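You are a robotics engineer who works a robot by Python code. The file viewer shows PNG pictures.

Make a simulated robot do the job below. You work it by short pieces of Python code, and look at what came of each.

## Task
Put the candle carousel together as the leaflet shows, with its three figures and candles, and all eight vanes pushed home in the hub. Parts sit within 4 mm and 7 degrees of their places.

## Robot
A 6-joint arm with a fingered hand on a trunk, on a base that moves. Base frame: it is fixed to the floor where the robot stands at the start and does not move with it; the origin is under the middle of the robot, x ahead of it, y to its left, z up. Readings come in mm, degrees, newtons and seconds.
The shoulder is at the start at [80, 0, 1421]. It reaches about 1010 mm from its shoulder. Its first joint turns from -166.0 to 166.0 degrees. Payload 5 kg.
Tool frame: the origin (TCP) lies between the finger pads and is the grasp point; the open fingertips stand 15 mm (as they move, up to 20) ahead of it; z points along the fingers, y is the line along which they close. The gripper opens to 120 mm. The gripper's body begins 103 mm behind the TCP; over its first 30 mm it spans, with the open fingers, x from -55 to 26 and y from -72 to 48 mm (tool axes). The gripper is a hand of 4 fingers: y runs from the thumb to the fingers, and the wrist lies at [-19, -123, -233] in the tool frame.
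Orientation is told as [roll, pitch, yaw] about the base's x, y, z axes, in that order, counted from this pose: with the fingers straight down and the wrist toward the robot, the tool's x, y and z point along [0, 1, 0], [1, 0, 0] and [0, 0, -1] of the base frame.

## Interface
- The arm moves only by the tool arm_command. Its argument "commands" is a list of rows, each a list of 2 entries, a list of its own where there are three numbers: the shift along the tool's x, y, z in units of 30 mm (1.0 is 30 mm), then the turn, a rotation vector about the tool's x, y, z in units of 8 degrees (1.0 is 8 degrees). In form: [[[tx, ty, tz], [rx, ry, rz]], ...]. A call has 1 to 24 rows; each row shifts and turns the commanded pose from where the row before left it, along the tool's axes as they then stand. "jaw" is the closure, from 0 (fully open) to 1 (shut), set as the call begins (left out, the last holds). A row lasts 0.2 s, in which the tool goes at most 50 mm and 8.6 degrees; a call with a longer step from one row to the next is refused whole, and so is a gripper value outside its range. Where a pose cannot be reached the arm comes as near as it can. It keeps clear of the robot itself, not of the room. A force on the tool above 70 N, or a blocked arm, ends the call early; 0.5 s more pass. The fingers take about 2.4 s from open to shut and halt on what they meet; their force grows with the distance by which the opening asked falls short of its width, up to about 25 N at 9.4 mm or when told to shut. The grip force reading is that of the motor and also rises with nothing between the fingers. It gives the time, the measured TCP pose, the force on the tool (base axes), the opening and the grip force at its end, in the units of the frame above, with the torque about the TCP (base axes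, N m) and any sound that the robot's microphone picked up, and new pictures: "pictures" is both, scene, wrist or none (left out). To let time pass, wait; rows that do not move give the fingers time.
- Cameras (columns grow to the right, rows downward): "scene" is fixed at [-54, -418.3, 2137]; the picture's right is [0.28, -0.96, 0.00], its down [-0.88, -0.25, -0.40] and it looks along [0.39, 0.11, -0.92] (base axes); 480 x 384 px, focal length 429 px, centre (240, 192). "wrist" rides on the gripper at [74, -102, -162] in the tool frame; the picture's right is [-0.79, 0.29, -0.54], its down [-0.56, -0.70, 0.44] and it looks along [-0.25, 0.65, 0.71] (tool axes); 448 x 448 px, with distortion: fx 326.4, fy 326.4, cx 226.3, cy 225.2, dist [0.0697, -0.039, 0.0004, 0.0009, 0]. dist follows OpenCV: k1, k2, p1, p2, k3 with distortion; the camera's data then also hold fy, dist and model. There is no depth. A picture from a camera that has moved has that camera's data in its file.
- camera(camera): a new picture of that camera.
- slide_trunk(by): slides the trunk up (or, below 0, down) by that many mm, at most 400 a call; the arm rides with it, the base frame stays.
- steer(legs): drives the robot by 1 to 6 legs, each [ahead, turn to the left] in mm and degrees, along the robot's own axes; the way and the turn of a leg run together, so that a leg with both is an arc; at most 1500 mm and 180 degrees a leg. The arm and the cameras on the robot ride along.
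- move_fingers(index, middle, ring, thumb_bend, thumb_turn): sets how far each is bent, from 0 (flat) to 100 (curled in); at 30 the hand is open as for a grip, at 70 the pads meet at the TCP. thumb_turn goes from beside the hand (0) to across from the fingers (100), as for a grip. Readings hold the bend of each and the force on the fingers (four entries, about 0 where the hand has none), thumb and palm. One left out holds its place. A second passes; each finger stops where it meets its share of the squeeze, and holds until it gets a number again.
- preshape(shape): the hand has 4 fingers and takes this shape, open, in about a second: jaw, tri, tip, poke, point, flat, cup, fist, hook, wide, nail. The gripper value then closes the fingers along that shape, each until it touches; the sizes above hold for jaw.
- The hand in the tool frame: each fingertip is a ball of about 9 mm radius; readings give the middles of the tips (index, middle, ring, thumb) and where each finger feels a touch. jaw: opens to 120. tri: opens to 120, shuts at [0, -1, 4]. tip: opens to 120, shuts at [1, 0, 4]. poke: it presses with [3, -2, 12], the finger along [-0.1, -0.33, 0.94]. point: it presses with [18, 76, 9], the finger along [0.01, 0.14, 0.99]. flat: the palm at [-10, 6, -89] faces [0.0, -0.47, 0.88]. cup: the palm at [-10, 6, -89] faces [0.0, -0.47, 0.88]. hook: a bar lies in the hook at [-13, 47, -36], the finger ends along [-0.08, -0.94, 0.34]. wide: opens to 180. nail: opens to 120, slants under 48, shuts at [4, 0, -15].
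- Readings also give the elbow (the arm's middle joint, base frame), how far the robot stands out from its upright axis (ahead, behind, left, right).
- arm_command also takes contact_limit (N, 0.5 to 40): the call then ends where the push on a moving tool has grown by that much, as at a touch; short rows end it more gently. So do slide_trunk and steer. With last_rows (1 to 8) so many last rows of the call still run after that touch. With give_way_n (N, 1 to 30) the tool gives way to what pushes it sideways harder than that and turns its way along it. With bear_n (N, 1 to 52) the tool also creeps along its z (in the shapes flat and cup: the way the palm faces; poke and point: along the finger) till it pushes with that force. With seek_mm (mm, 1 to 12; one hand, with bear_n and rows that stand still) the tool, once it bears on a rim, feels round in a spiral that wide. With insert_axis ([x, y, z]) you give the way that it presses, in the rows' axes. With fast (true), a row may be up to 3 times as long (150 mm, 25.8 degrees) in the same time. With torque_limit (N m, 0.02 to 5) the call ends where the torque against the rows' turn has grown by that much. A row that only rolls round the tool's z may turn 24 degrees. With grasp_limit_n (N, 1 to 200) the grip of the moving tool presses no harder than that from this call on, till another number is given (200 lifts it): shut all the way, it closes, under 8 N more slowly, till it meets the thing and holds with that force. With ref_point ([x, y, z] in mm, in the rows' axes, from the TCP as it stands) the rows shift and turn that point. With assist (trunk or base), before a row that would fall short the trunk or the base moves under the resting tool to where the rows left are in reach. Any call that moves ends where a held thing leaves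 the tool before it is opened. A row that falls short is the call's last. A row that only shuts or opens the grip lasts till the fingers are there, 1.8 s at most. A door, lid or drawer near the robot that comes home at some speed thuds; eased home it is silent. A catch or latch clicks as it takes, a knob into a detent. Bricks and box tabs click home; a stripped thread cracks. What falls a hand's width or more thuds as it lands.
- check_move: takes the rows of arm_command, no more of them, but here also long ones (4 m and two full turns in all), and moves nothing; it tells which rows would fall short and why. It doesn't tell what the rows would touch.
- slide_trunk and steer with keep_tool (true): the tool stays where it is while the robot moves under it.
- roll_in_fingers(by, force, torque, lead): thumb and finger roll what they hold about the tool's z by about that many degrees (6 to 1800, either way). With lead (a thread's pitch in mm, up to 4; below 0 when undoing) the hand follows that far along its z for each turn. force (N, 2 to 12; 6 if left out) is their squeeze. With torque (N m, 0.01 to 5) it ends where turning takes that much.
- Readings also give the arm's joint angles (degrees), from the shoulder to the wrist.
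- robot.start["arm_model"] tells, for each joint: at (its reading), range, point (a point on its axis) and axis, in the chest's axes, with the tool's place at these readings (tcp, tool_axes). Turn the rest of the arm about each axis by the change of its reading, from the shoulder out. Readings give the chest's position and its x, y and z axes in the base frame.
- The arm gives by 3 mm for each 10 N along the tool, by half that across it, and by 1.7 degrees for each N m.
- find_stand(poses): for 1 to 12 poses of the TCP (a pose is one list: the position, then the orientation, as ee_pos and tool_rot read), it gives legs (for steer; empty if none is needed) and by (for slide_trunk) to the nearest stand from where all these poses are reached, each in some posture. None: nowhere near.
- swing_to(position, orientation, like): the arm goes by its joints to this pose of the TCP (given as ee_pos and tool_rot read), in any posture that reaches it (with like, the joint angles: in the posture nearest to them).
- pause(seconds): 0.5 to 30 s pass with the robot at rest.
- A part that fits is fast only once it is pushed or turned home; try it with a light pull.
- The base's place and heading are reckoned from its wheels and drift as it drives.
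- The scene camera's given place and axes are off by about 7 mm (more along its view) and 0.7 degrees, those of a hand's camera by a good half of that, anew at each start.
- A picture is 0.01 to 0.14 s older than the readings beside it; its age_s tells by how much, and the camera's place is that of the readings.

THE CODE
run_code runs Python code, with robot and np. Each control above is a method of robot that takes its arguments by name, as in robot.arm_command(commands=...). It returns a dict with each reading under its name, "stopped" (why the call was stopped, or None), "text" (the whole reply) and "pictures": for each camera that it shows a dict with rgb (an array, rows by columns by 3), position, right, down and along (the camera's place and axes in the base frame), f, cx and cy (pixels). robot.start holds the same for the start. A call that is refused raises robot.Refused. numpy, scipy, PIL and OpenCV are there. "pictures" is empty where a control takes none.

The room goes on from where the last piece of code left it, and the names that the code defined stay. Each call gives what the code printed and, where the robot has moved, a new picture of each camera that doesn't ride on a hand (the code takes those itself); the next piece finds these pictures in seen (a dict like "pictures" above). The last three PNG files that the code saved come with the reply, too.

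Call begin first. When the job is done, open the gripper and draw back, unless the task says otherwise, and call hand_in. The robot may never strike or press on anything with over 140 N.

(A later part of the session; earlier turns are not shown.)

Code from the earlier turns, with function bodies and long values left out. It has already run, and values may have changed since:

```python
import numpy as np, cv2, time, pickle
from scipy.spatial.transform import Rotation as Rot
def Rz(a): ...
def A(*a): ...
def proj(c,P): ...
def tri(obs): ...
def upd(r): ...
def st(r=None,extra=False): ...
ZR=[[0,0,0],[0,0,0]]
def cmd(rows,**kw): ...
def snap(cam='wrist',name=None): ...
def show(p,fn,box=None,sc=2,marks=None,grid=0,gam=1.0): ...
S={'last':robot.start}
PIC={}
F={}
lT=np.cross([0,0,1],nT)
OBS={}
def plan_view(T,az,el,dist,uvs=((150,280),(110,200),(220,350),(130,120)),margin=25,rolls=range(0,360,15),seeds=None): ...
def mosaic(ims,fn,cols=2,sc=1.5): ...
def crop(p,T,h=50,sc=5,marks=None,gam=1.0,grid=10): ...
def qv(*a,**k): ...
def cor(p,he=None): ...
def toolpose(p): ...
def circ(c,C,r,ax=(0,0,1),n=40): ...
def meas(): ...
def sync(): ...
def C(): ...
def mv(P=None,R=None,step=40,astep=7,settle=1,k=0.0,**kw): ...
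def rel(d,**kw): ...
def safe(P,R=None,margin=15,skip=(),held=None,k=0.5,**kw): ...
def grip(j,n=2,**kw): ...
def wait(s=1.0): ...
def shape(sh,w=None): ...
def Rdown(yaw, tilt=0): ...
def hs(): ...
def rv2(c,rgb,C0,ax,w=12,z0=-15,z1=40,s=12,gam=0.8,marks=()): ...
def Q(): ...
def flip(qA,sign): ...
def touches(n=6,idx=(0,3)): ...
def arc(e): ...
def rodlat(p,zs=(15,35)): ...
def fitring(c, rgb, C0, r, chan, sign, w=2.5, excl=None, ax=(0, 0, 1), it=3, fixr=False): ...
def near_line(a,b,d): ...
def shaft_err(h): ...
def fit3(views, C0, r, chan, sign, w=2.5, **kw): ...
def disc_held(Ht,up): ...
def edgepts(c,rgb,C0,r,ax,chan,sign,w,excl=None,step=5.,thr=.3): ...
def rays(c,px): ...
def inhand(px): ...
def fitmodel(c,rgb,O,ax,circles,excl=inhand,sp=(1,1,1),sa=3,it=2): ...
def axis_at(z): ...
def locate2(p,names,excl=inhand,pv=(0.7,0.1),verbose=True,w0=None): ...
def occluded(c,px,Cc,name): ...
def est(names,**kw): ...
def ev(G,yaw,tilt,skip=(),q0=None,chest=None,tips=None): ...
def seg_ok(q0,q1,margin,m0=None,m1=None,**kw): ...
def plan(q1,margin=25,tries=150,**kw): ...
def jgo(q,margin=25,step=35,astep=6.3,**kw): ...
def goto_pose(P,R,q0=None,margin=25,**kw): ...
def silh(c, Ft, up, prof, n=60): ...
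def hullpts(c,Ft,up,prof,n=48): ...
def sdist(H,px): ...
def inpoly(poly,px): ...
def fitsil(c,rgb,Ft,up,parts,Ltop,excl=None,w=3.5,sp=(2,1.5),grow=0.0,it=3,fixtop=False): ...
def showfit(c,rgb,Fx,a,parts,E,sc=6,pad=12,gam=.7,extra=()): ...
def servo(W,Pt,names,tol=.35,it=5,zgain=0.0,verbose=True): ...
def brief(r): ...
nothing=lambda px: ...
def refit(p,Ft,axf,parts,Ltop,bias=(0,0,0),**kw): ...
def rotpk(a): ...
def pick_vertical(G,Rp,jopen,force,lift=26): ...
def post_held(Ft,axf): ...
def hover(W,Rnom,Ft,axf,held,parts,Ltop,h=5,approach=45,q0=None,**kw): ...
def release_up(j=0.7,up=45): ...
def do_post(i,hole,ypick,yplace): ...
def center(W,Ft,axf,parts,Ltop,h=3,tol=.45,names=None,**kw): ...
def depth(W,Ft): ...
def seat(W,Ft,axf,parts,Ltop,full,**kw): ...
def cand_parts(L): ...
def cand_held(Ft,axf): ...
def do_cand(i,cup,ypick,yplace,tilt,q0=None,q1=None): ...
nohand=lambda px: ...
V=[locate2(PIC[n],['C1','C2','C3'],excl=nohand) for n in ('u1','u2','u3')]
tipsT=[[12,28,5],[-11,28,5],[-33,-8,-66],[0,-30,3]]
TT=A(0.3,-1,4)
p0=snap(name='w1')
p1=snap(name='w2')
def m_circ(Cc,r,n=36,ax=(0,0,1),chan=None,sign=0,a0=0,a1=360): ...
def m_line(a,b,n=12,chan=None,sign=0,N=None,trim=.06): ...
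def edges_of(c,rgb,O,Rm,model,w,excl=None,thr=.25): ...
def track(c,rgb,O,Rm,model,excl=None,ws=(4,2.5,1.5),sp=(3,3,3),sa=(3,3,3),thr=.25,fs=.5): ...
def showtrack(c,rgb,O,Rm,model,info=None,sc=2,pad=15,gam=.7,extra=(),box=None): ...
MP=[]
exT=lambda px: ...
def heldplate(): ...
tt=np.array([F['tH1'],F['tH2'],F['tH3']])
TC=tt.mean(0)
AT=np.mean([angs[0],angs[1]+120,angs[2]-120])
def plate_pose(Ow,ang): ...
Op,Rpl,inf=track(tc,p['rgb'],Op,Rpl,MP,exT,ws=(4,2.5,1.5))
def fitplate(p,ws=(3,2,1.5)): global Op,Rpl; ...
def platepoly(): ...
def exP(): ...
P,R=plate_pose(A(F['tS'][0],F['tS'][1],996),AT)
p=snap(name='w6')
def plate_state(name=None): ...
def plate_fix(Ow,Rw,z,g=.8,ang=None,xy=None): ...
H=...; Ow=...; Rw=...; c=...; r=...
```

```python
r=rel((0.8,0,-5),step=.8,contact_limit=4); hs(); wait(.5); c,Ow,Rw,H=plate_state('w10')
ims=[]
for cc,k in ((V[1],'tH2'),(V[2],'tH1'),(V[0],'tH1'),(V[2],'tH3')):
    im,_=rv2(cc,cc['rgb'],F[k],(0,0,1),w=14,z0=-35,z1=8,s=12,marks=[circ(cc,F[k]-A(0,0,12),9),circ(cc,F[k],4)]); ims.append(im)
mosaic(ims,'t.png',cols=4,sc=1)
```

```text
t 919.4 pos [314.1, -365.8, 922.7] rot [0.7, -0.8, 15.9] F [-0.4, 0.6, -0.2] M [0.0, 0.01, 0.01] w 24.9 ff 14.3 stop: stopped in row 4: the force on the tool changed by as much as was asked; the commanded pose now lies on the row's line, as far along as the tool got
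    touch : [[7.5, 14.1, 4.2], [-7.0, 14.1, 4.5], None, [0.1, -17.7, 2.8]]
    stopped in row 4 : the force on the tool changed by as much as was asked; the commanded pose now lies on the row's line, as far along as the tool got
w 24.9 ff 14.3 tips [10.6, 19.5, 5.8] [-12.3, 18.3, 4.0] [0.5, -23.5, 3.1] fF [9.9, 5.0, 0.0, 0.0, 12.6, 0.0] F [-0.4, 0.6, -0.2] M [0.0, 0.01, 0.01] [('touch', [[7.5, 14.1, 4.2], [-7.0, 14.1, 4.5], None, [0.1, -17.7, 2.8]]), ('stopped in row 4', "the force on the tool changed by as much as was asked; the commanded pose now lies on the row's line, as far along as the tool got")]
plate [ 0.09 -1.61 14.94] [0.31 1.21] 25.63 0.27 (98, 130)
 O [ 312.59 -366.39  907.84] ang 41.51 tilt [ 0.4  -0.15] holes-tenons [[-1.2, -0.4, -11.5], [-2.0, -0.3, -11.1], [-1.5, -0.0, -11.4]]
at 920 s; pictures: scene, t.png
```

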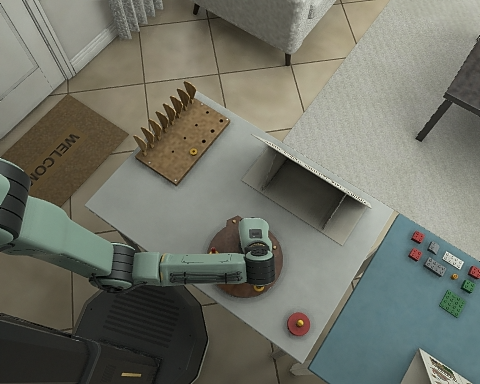

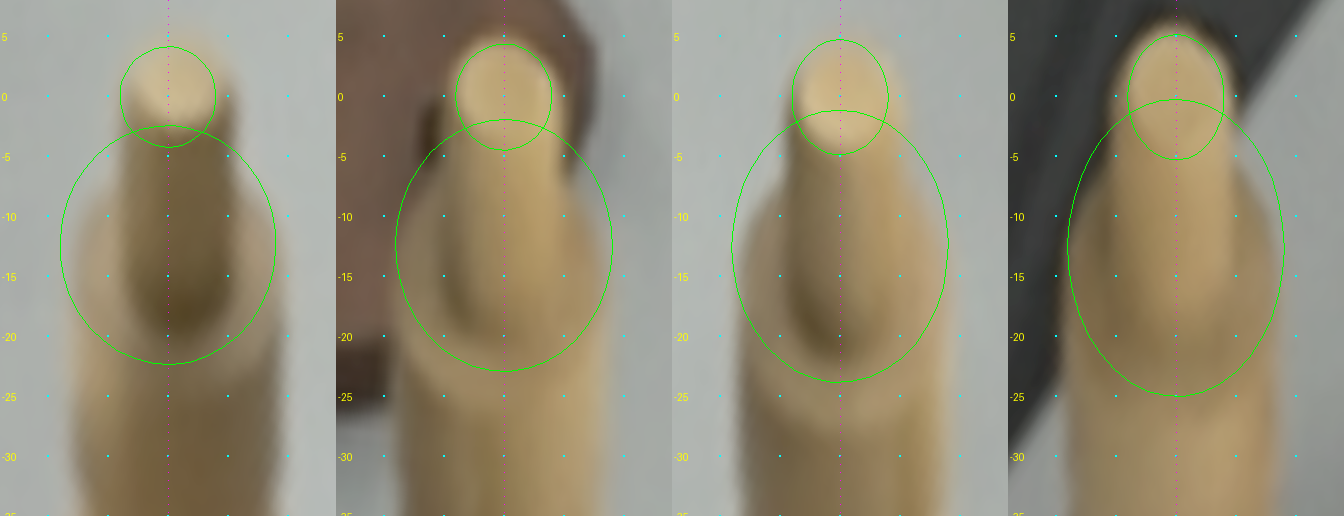

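```python
grip(1-40/120.,n=3); wait(.8); grip(1-52/120.); wait(.5); hs()
p=snap(name='w11'); c=locate2(p,['C1','C2','C3'],excl=exP(),verbose=False)
MP2=MP[3:9]
Ow2,Rw2,inf=track(c,p['rgb'],Ow,Rw,MP2,exT,ws=(5,3,1.5)); print(Ow2,np.degrees(Rw2[:2,2]),inf['n'],inf['cov'])
r=rel((0,0,85),step=8,contact_limit=3); st()
p2=snap(name='w12')
mosaic([PIC['w10'],p,p2],'t.png',sc=1.6)
```

```text
w 51.9 ff 0.1 tips [11.1, 35.5, 5.0] [-11.9, 35.4, 3.9] [-1.4, -36.5, 3.6] fF [0.0, 0.1, 0.1, 0.0, 0.0, 0.1] F [-0.1, 0.9, 0.5] M [-0.02, -0.01, -0.02] [('mean force', [-0.12, 0.18, 0.25])]
[ 312.62 -366.55  907.75] [ 0.18 -0.11] (57, 60) [0.06 0.09 0.27 0.23 0.16 0.07]
t 927.6 pos [314.7, -365.9, 1009.1] rot [0.6, -0.9, 15.9] F [-0.5, 0.9, -0.5] M [-0.01, -0.02, -0.02] w 52.4 ff 0.1 stop: None
at 928 s; pictures: scene, t.png
```

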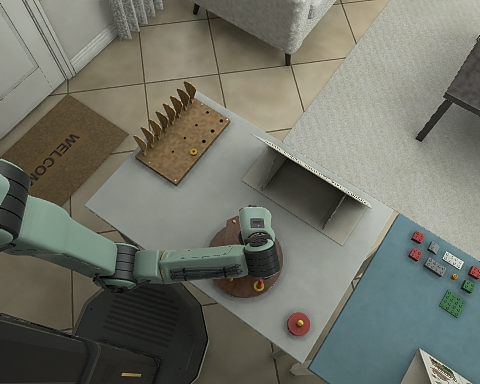

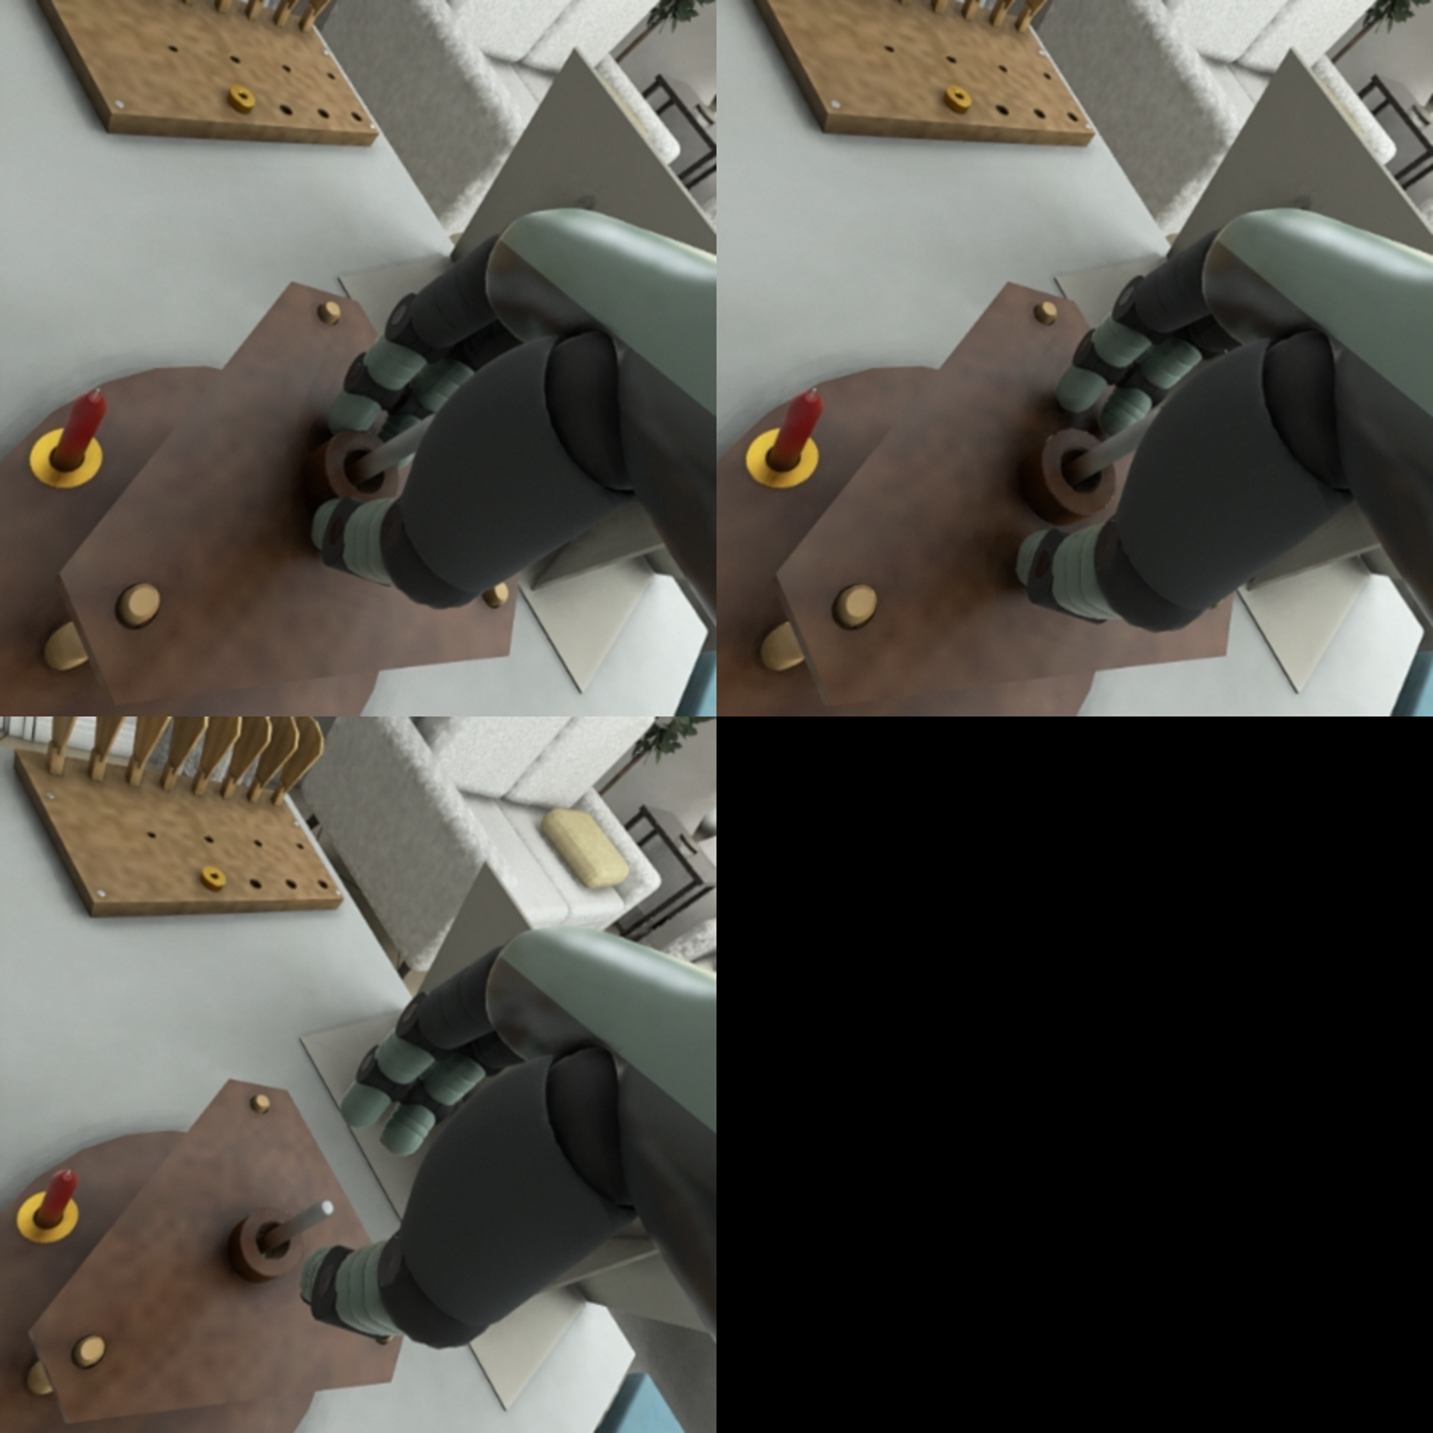

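```python
OBS['plate']=('cyl',A(313.4,-366.4,900),101,897,912); OBS['boss']=('cyl',A(313.4,-366.4,900),17,897,926)
_pv=plan_view
def plan_view(*a,**k): return [x for x in _pv(*a,**k) if x[1][1]>-13 and x[1][5]<-12]
safe(C()[0]+A(0,0,25),margin=5); shape('flat')
for T,az,el in ((A(330,-449,897),230,3),(A(330,-449,897),255,3),(A(234,-340,897),220,3),(A(376,-311,897),120,3),(A(376,-311,897),90,3)):
    cs=plan_view(T,az,el,190,uvs=((140,280),(110,330),(200,380),(100,150)))
    print(T,az,[x[1:] for x in cs[:2]])
```

```text
[ 330. -449.  897.] 230 []
[ 330. -449.  897.] 255 []
[ 234. -340.  897.] 220 []
[ 376. -311.  897.] 120 [(array([ 19.82, -11.87,   0.  ,  83.78, -57.43, -37.18, -47.93]), (200, 380), 240, (25.7, 'table', 'f0')), (array([ 12.03, -10.81,   0.  ,  75.89, -91.92, -44.88, -31.98]), (140, 280), 255, (43.2, 'base', 'th'))]
[ 376. -311.  897.] 90 [(array([  9.16,  13.  ,   0.  ,  44.85, -80.1 , -75.3 , -31.93]), (140, 280), 195, (28.9, 'base', 'f0')), (array([ 11.09,  -1.23,   0.  ,  74.22, -82.28, -67.93,  -2.05]), (140, 280), 240, (25.8, 'strut0', 'f2'))]
at 929 s; pictures: scene
```

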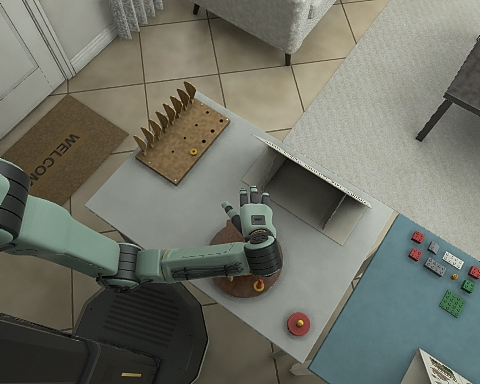

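```python
q=A(12.03,-10.81,0,75.89,-91.92,-44.88,-31.98)
jgo(q); st(None,True); wait(.5); p=snap(name='x0')
c=cor(p)
show(p,'w.png',sc=2.2,marks=[circ(c,t,4.0) for t in tt]+[circ(c,A(*t[:2],896),9) for t in tt],gam=.8)
im,_=rv2(c,c['rgb'],A(*tt[0][:2],900),(0,0,1),w=25,z0=-25,z1=20,s=14); im.save('t.png')
```

```text
t 934.4 pos [423.7, -294.3, 909.0] rot [-110.7, 49.8, -8.5] F [0.8, -0.3, 0.6] M [0.02, 0.0, -0.03] w 115.0 ff 0.1 stop: None
   q [11.7, -10.6, 0.0, 75.8, -91.6, -45.4, -31.9] elbow [43.8, 6.3, 1138.7] tips [[15.0, 115.7, -28.6], [-12.8, 126.9, -22.9], [-41.6, 116.8, -29.3], [48.9, 67.3, -56.4]] fF [0.0, 0.0, 0.0, 0.0, 0.0, 0.0] bend [0.0, 0.0, 0.0, 70.0, 0.0]
at 935 s; pictures: scene, w.png, t.png
```

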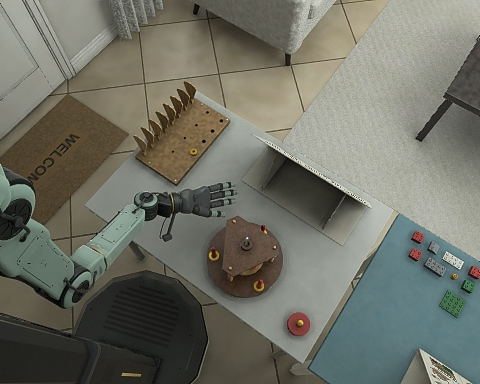

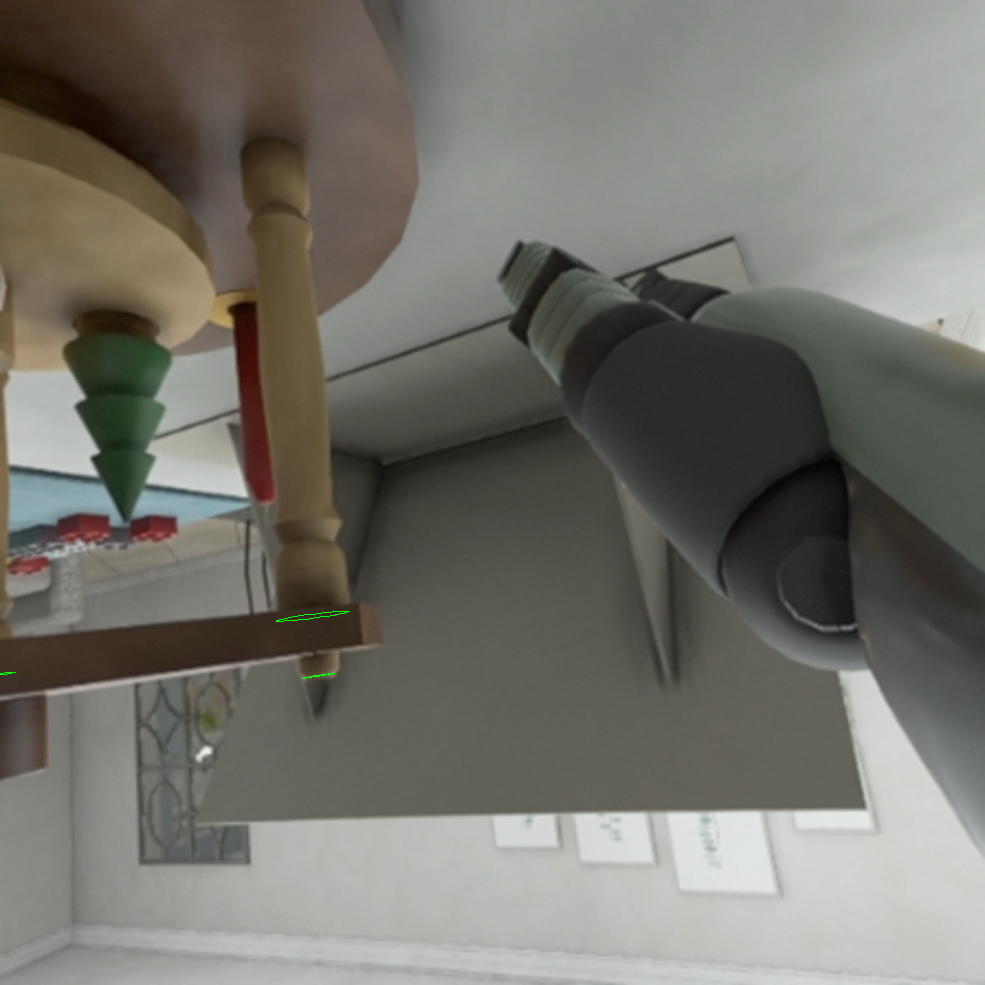

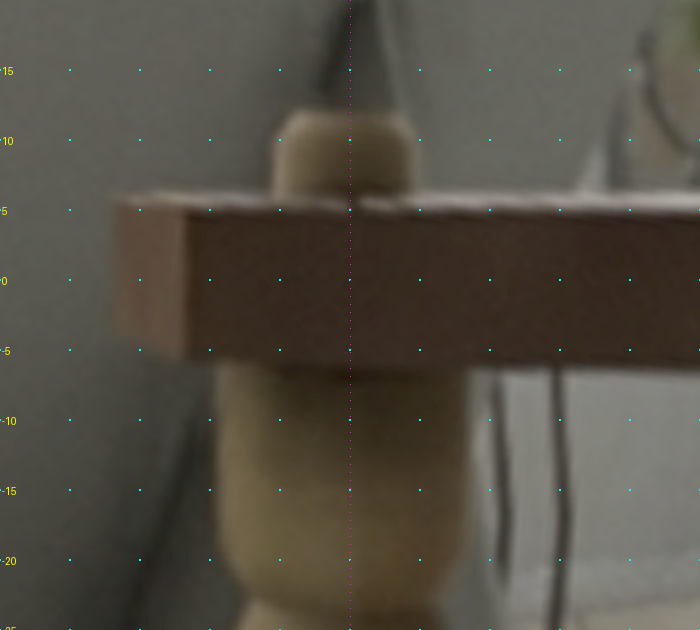

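```python
OBS['bush']=('cyl',F['W'],13,762,775)
T=F['W']-A(0,0,4); ims=[]
for nm,az,el,d in (('x1',190,20,190),('x2',215,55,200),('x3',150,45,210)):
    p=qv(nm,T,az,el,d,uvs=((140,280),(110,330),(170,330),(130,200)))
    if p is not None: ims.append(p)
mosaic(ims,'t.png',sc=1.6)
mosaic([crop(cor(p),T,h=40,sc=6,marks=[circ(cor(p),F['W'],12.2)],gam=.8) for p in ims],'c.png',cols=3,sc=1)
```

```text
x1 no view None
x2 no view None
x3 (array([  0.64,  13.58,   0.  ,  61.1 , -35.12, -37.54, -31.75]), (130, 200), 75, (30.6, 'v6', 'f0')) None
at 938 s; pictures: scene, t.png, c.png
```

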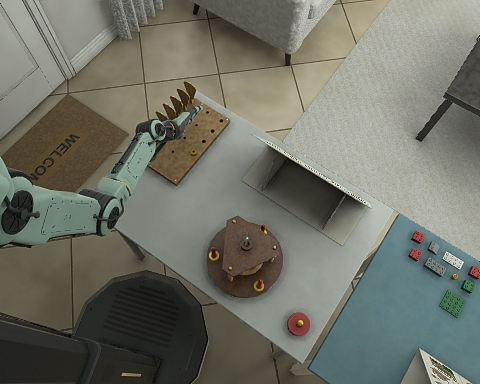

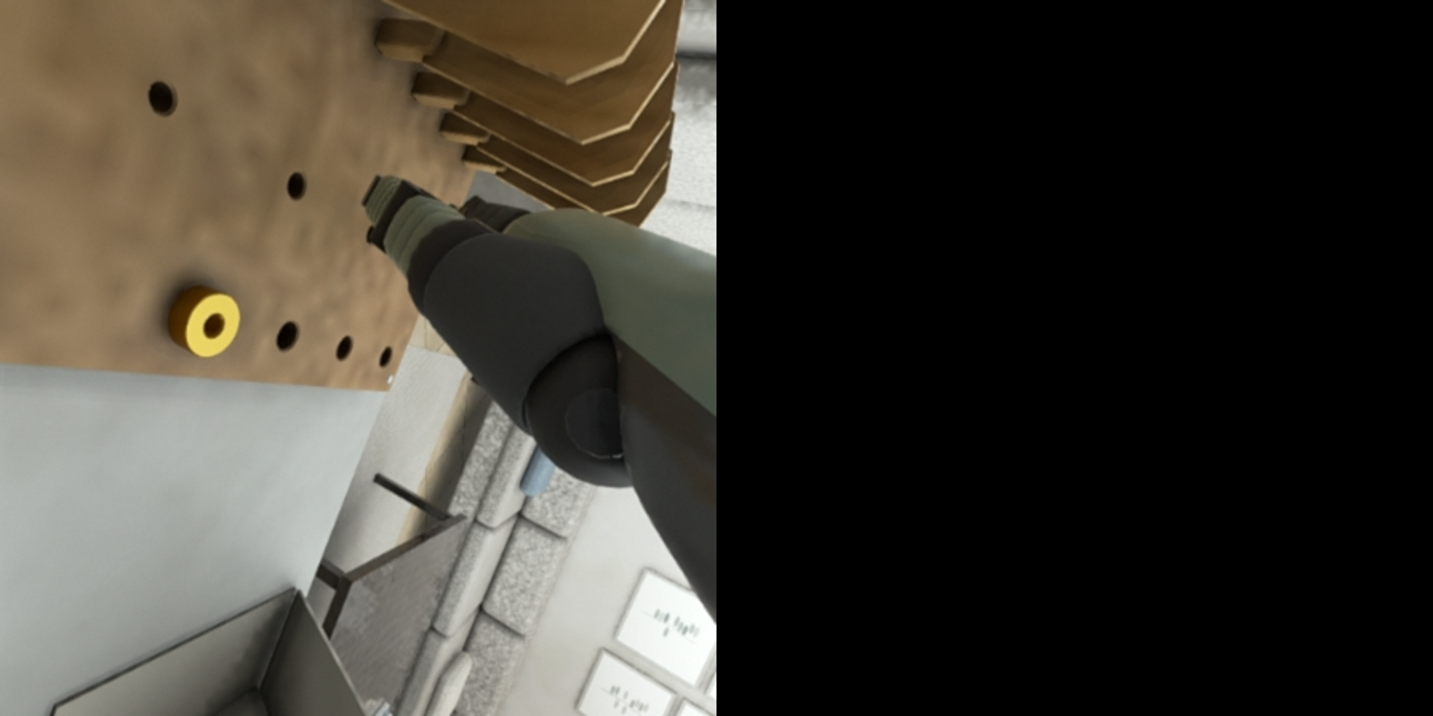

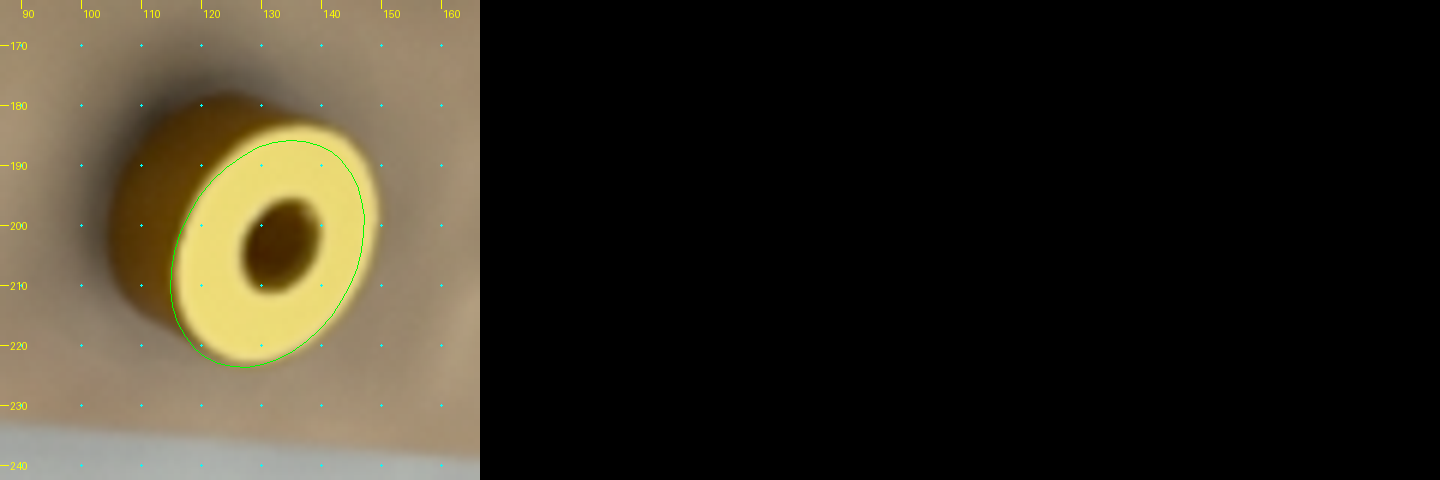

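```python
vs=[cor(PIC[n]) for n in ('x3','u4','u5','w9','c2','rk1','rk2','n6')]
obs=[]
for c in vs:
    u=proj(c,F['W'])
    if u.min()<15 or u.max()>433: continue
    o=fitring(c,c['rgb'],F['W'],5,(1,1,0),1,w=2.2); o2=fitring(c,c['rgb'],F['W'],13,(0,1,-1),-1,w=2.5); print(o,o2); obs.append((c,proj(c,o[0])))
X,e=tri(obs); print(X,e)
c=vs[0]; Cc=fitring(c,c['rgb'],A(*X[:2],X[2]),13,(1,1,0),-1,w=2.5); print(Cc)
a=crop(c,Cc[0]-A(0,0,5),h=30,sc=9,marks=[circ(c,Cc[0]-A(0,0,h),13) for h in (0,10,12)],gam=.7)
mosaic([a,show(PIC['h_nail'],None,box=(150,170,330,380),sc=3),show(PIC['h_tip'],None,box=(150,170,330,380),sc=3)],'t.png',cols=3,sc=1)
print(PIC['h_nail']['rd']['fingertips'],PIC['h_nail']['rd']['gripper_width'])
```

```text
(array([641.5 , -81.03, 772.38]), np.float64(5.038694670103011), 72) (array([641.34, -80.86, 772.38]), np.float64(12.791140056879355), 72)
(array([642.98, -83.69, 772.38]), np.float64(3.9852584956313195), 51) (array([643.43, -83.4 , 772.38]), np.float64(13.00420371512122), 55)
(array([642.96, -79.67, 772.38]), np.float64(4.031010137041656), 60) (array([642.64, -79.35, 772.38]), np.float64(13.322119135291913), 28)
(array([640.67, -81.43, 772.38]), np.float64(4.631291583609059), 72) (array([640.77, -81.22, 772.38]), np.float64(12.774364583767504), 72)
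(array([640.43, -81.41, 772.38]), np.float64(4.798006913242519), 72) (array([640.31, -81.24, 772.38]), np.float64(12.82384845952856), 72)
(array([641.39, -81.52, 772.38]), np.float64(4.6632060497596655), 72) (array([641.05, -81.42, 772.38]), np.float64(12.92877183923494), 70)
(array([641.13, -82.5 , 772.38]), np.float64(3.9183928156327146), 59) (array([640.59, -82.53, 772.38]), np.float64(13.53557415855356), 24)
[641.01 -81.75 772.9 ] [array([-0.1,  1.5]), array([-2. , -0.3]), array([0.3, 0.9]), array([ 0.3, -0.2]), array([ 0.6, -0.6]), array([0.2, 0.1]), array([ 0.2, -0.7])]
(array([640.98, -80.66, 772.9 ]), np.float64(12.647904182674202), 72)
[[4.8, 15.4, -14.0], [-11.2, -3.5, -54.1], [-33.2, -8.0, -64.9], [3.0, -16.7, -17.3]] 12.1
at 938 s; pictures: t.png
```

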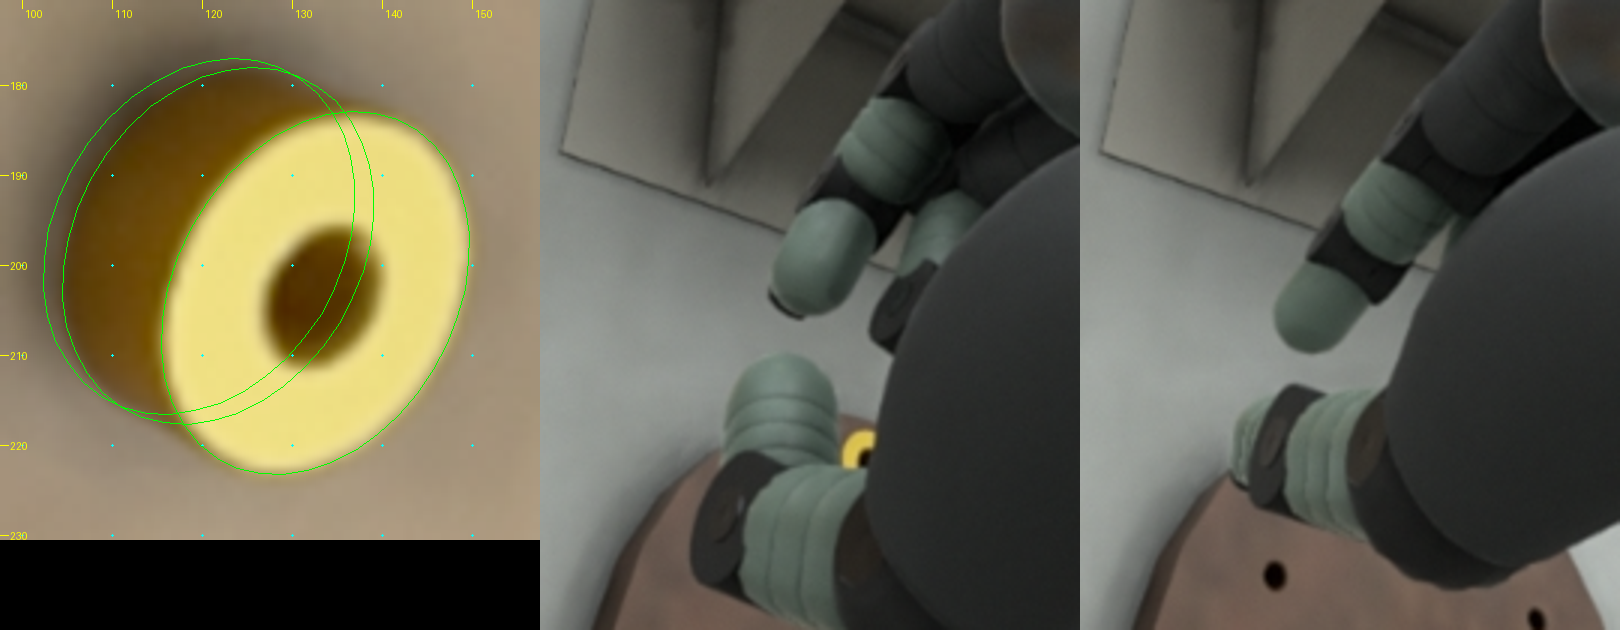

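```python
F['W']=A(641.0,-81.5,772.7)
for y in (-20,0,20,40):
    ev(F['W'],y,0,skip=('bush','rack','table'),tips=tipsT)
Rp=Rdown(0,0)
safe(C()[0]+A(-30,0,60),margin=15)
shape('tri',46)
goto_pose(F['W']+A(0,0,50)-Rp@TT,Rp,q0=[15,0,0,70,0,-50,-10]); st(None,True)
safe(F['W']+A(0,0,16)-Rp@TT,Rp,margin=2,step=10); wait(.5)
p=snap(name='x4'); c=cor(p); o=fitring(c,c['rgb'],F['W'],13,(0,1,-1),-1,w=3); print(o)
show(p,'w.png',sc=2,marks=[circ(c,F['W'],13),circ(c,F['W'],5)])
```

```text
-20 0 [  7.67  14.02   0.    56.17 -13.12 -34.54  20.76] 0.0 [(66.6, 'v1', 'cam'), (69.1, 'v2', 'cam'), (83.3, 'v3', 'th')]
0 0 [ 13.11  15.38   0.    54.18  14.06 -34.11 -22.27] 0.0 [(74.2, 'v5', 'f0'), (76.6, 'v4', 'palm'), (87.1, 'v6', 'f0')]
20 0 [ 17.49  20.27   0.    46.68  33.72 -41.24 -58.16] 0.0 [(63.6, 'v5', 'f0'), (64.1, 'v4', 'f0'), (81.5, 'v3', 'palm')]
40 0 [ 20.11  29.98   0.    29.94  43.94 -48.72 -86.72] 0.0 [(53.6, 'v4', 'f0'), (59.4, 'v5', 'f1'), (69.1, 'v3', 'f0')]
t 945.9 pos [642.0, -82.1, 826.2] rot [-0.2, 0.1, -0.1] F [0.7, 1.0, -0.3] M [0.0, 0.02, 0.01] w 45.3 ff 0.1 stop: None
   q [12.9, 12.0, 0.0, 67.9, 10.8, -44.2, -18.2] elbow [200.7, -28.8, 1158.3] tips [[10.4, 32.4, 4.8], [-12.1, 32.1, 4.6], [-33.3, -8.0, -65.1], [-0.3, -33.5, 4.2]] fF [0.1, 0.0, 0.1, 0.1, 0.0, 0.1] bend [55.0, 55.0, 95.0, 55.0, 100.0]
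(array([639.4 , -82.23, 772.7 ]), np.float64(12.903937991152619), 59)
at 948 s; pictures: scene, w.png
```

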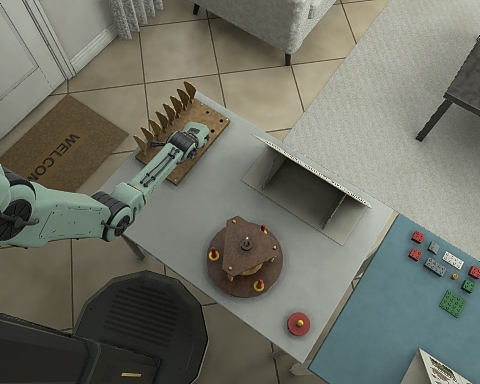

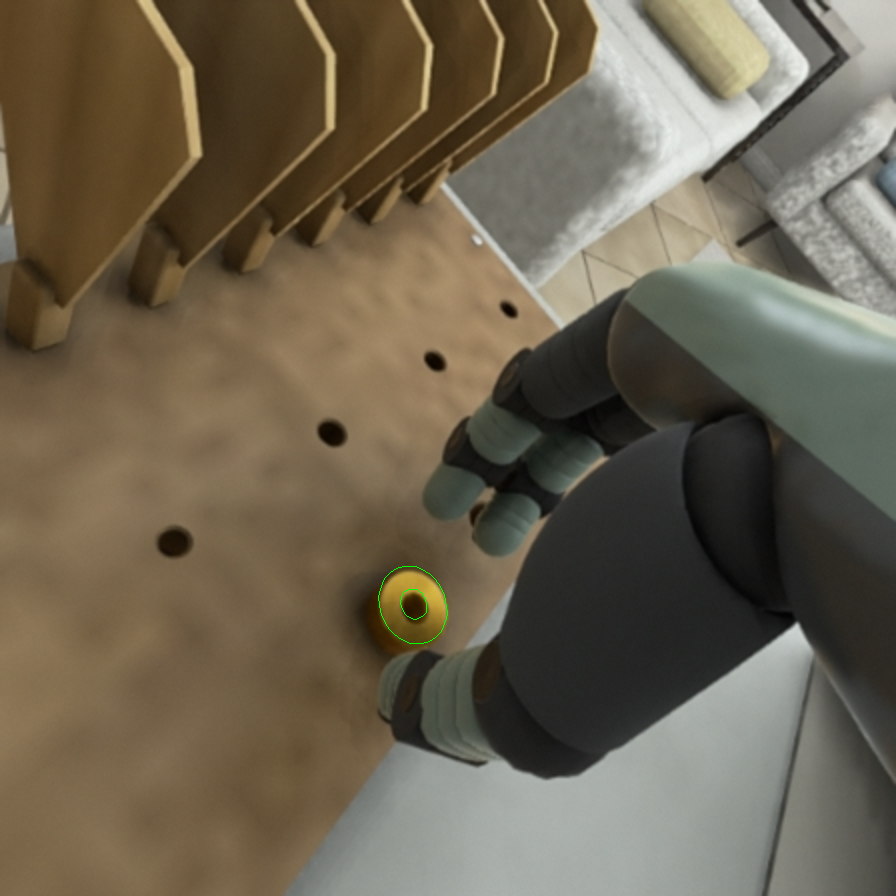

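```python
def ring_in_tool(p,W,r,chan,sign,w=3):
    c=cor(p); o=fitring(c,c['rgb'],W,r,chan,sign,w=w,excl=exT); P,R=toolpose(p); return R.T@(o[0]-P),o
bt,o=ring_in_tool(p,o[0],13,(0,1,-1),-1); print(bt)
grip(1-36/120.); wait(.4)
P,R=C(); mv(P+R@A(bt[0]-0,bt[1]+0.5,10),step=4); wait(.4)
bt,o=ring_in_tool(snap(),o[0],13,(0,1,-1),-1); print(bt,o)
P,R=C(); r=mv(P+R@A(bt[0]*.8,(bt[1]+0.5)*.8,12),step=1,contact_limit=2.5); hs()
r=cmd([ZR]*6,bear_n=3); sync(); hs(); p0=snap(name='x5'); print(ring_in_tool(p0,o[0],13,(0,1,-1),-1),S['last']['ee_pos'])
r=cmd([ZR]*8,jaw=1.0,grasp_limit_n=10,bear_n=3); wait(1); sync(); hs(); T=touches(3,(0,1,3)); p1=snap(name='x6')
mosaic([show(q,None,box=(150,200,310,380),sc=4) for q in (p0,p1)],'t.png',sc=1)
```

```text
[ 1.09 -2.15 20.35]
Traceback (most recent call last):
  File "code146", line 4, in <module>
    grip(1-36/120.); wait(.4)
                     ~~~~^^^^
Refused: 0.4 is not a number from 0.5 to 30
at 949 s; pictures: scene
```

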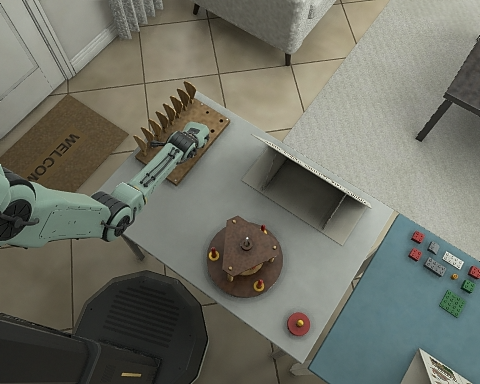

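```python
def wait(s=1.0): return upd(robot.pause(seconds=max(.5,s)))
wait(.5)
P,R=C(); mv(P+R@A(bt[0]-0,bt[1]+0.5,10),step=4); wait(.5)
bt,o=ring_in_tool(snap(),o[0],13,(0,1,-1),-1); print(bt,o)
P,R=C(); r=mv(P+R@A(bt[0]*.8,(bt[1]+0.5)*.8,12),step=1,contact_limit=2.5); hs()
r=cmd([ZR]*6,bear_n=3); sync(); hs(); p0=snap(name='x5'); print(ring_in_tool(p0,o[0],13,(0,1,-1),-1),S['last']['ee_pos'])
r=cmd([ZR]*8,jaw=1.0,grasp_limit_n=10,bear_n=3); wait(1); sync(); hs(); T=touches(3,(0,1,3)); p1=snap(name='x6')
mosaic([show(q,None,box=(150,200,310,380),sc=4) for q in (p0,p1)],'t.png',sc=1)
```

```text
[-1.18  0.01 10.47] (array([639.89, -81.98, 772.7 ]), np.float64(12.918619933773964), 45)
t 953.0 pos [639.7, -81.1, 778.3] rot [-0.2, 0.2, -0.1] F [1.2, 0.7, 0.4] M [0.02, -0.01, 0.0] w 34.9 ff 0.2 stop: stopped in row 9: the force on the tool changed by as much as was asked; the commanded pose now lies on the row's line, as far along as the tool got
    touch : [None, None, None, [4.6, -32.4, 15.9]]
    stopped in row 9 : the force on the tool changed by as much as was asked; the commanded pose now lies on the row's line, as far along as the tool got
w 34.9 ff 0.2 tips [10.8, 27.3, 5.3] [-10.3, 27.5, 5.4] [1.2, -28.5, 3.8] fF [0.0, 0.0, 0.0, 0.0, 0.6, 0.0] F [1.2, 0.7, 0.4] M [0.02, -0.01, 0.0] [('touch', [None, None, None, [4.6, -32.4, 15.9]]), ('stopped in row 9', "the force on the tool changed by as much as was asked; the commanded pose now lies on the row's line, as far along as the tool got")]
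w 35.4 ff 0.1 tips [10.8, 27.3, 5.3] [-10.3, 27.5, 5.4] [1.2, -28.5, 3.8] fF [0.0, 0.1, 0.1, 0.0, 3.3, 0.1] F [0.4, -0.4, 3.6] M [0.03, 0.1, 0.04] [('mean force', [-0.11, 0.0, 2.71]), ('touch', [None, None, None, [5.0, -32.1, 15.0]])]
(array([-0.37,  0.71,  4.72]), (array([641.07, -80.93, 772.7 ]), np.float64(13.038732540065919), 43)) [639.7, -81.4, 778.2]
w 18.4 ff 10.3 tips [10.6, 17.0, 4.2] [-11.8, 14.9, 3.5] [0.4, -19.7, 3.7] fF [3.4, 4.8, 0.0, 0.1, 10.8, 0.0] F [-0.6, -0.3, 2.3] M [0.0, 0.13, -0.01] [('mean force', [-0.53, -0.23, 3.2]), ('touch', [[5.9, 12.8, 4.2], [-6.4, 9.8, 3.9], None, [0.8, -14.5, 5.3]])]
touch [[5.9, 11.7, 4.1], [-7.0, 10.1, 4.4], [1.1, -13.7, 6.0]] tips [[10.6, 17.0, 4.2], [-11.8, 14.9, 3.5], [0.4, -19.7, 3.7]] w 18.4 fF [3.5, 4.9, 0.0, 0.0, 10.7, 0.0] Fm [-0.36 -0.19  2.66]
at 959 s; pictures: scene, t.png
```

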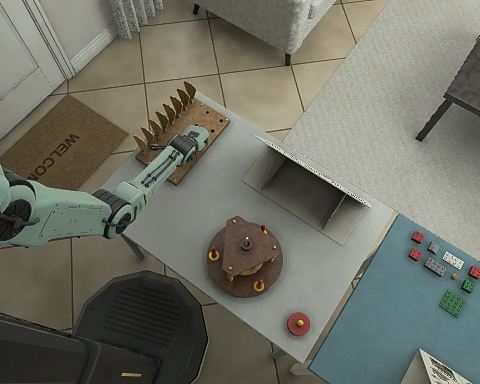

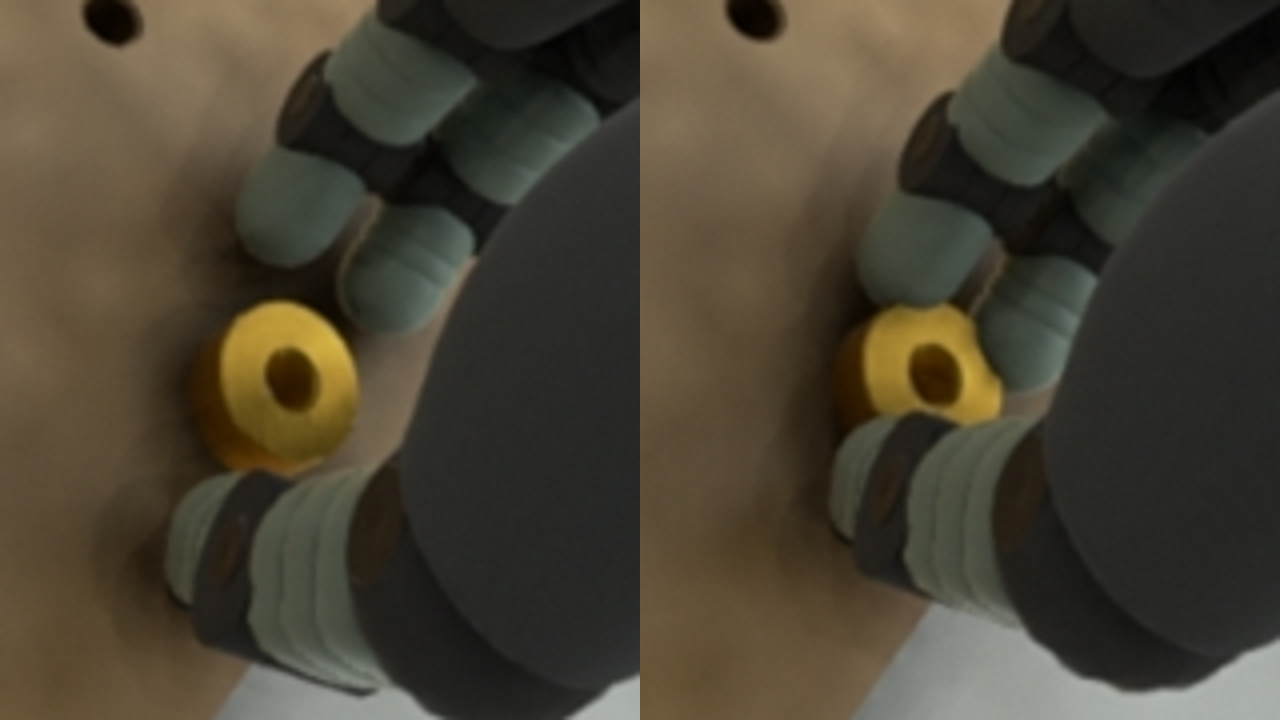

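```python
r=rel((0,0,8),step=1.5,contact_limit=6); T=touches(3,(0,1,3)); p2=snap(name='x7'); wait(4); T=touches(3,(0,1,3)); p3=snap(name='x8')
mosaic([show(q,None,box=(160,230,290,370),sc=5) for q in (p1,p2,p3)],'t.png',cols=3,sc=1)
```

```text
touch [[6.3, 11.6, 3.7], [-6.8, 10.1, 4.5], [-0.0, -11.4, 3.6]] tips [[10.6, 17.0, 4.2], [-11.4, 15.3, 4.1], [-0.6, -19.1, 3.4]] w 18.2 fF [3.1, 5.4, 0.1, 0.1, 7.6, 0.1] Fm [-0.29  0.33 -0.55]
touch [[5.8, 11.8, 4.1], [-7.6, 10.2, 4.9], [0.1, -11.9, 4.3]] tips [[11.1, 16.6, 4.3], [-11.4, 15.5, 3.6], [0.1, -18.5, 3.2]] w 18.2 fF [2.8, 6.3, 0.0, 0.1, 8.5, 0.1] Fm [-0.35  0.09 -0.54]
at 968 s; pictures: scene, t.png
```

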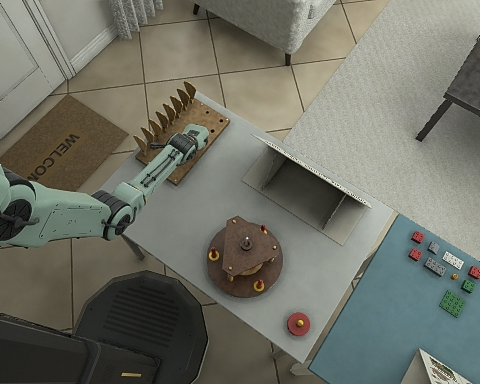

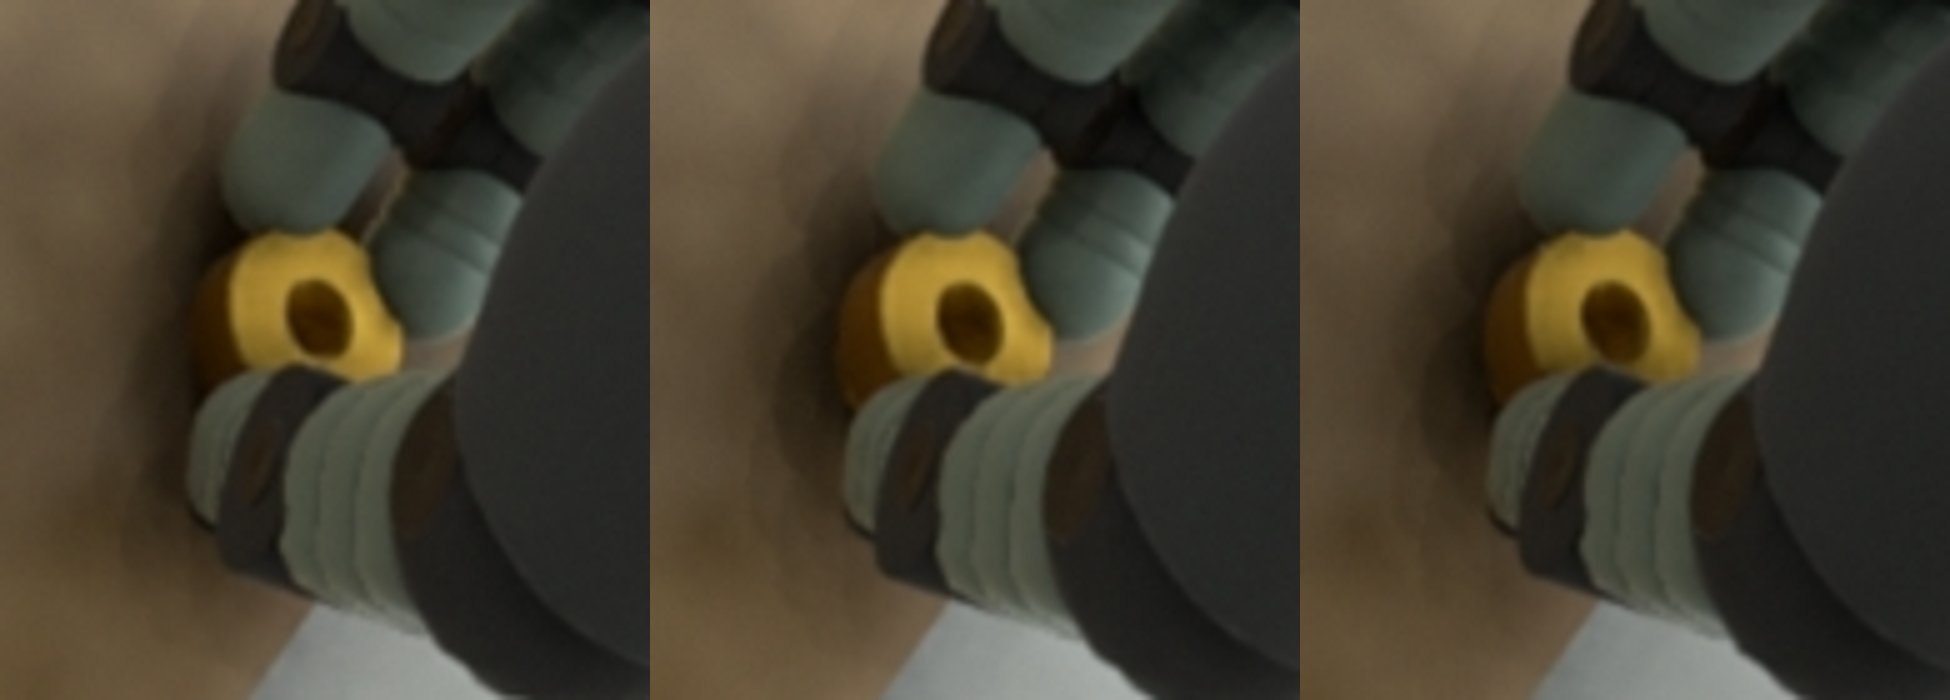

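```python
r=rel((0,0,13.5),step=2,contact_limit=4); p4=snap(name='x9')
r=rel(lT*30,step=3,contact_limit=2); hs(); z0=meas()[0][2]
r=rel((0,0,-14),step=1,contact_limit=1.5); hs(); print(z0,meas()[0]); p5=snap(name='x10')
mosaic([show(q,None,box=(140,220,290,390),sc=4,gam=.7) for q in (p4,p5)],'t.png',cols=2,sc=1)
```

```text
w 18.2 ff 9.8 tips [12.1, 15.7, 4.4] [-12.1, 15.4, 4.6] [0.1, -18.5, 3.2] fF [3.0, 6.4, 0.1, 0.1, 8.5, 0.0] F [0.0, -0.1, -1.1] M [-0.01, 0.01, 0.03] [('touch', [[6.1, 10.7, 4.5], [-6.2, 9.9, 6.2], None, [0.0, -12.2, 3.6]])]
t 974.2 pos [649.2, -52.7, 792.2] rot [-0.2, 0.1, -0.1] F [0.2, 0.4, 0.7] M [0.0, -0.02, -0.01] w 18.2 ff 9.5 stop: stopped in row 7: the force on the tool changed by as much as was asked; the commanded pose now lies on the row's line, as far along as the tool got
    touch : [[6.4, 11.8, 3.2], [-6.0, 10.1, 5.3], None, [-0.5, -11.9, 4.4]]
    stopped in row 7 : the force on the tool changed by as much as was asked; the commanded pose now lies on the row's line, as far along as the tool got
w 18.2 ff 9.5 tips [12.1, 15.7, 4.4] [-11.2, 14.8, 3.7] [0.1, -18.5, 3.2] fF [3.3, 7.0, 0.1, 0.1, 9.0, 0.0] F [0.2, 0.4, 0.7] M [0.0, -0.02, -0.01] [('touch', [[6.4, 11.8, 3.2], [-6.0, 10.1, 5.3], None, [-0.5, -11.9, 4.4]]), ('stopped in row 7', "the force on the tool changed by as much as was asked; the commanded pose now lies on the row's line, as far along as the tool got")]
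796.8967130060796 [649.19 -52.99 791.32]
at 974 s; pictures: scene, t.png
```

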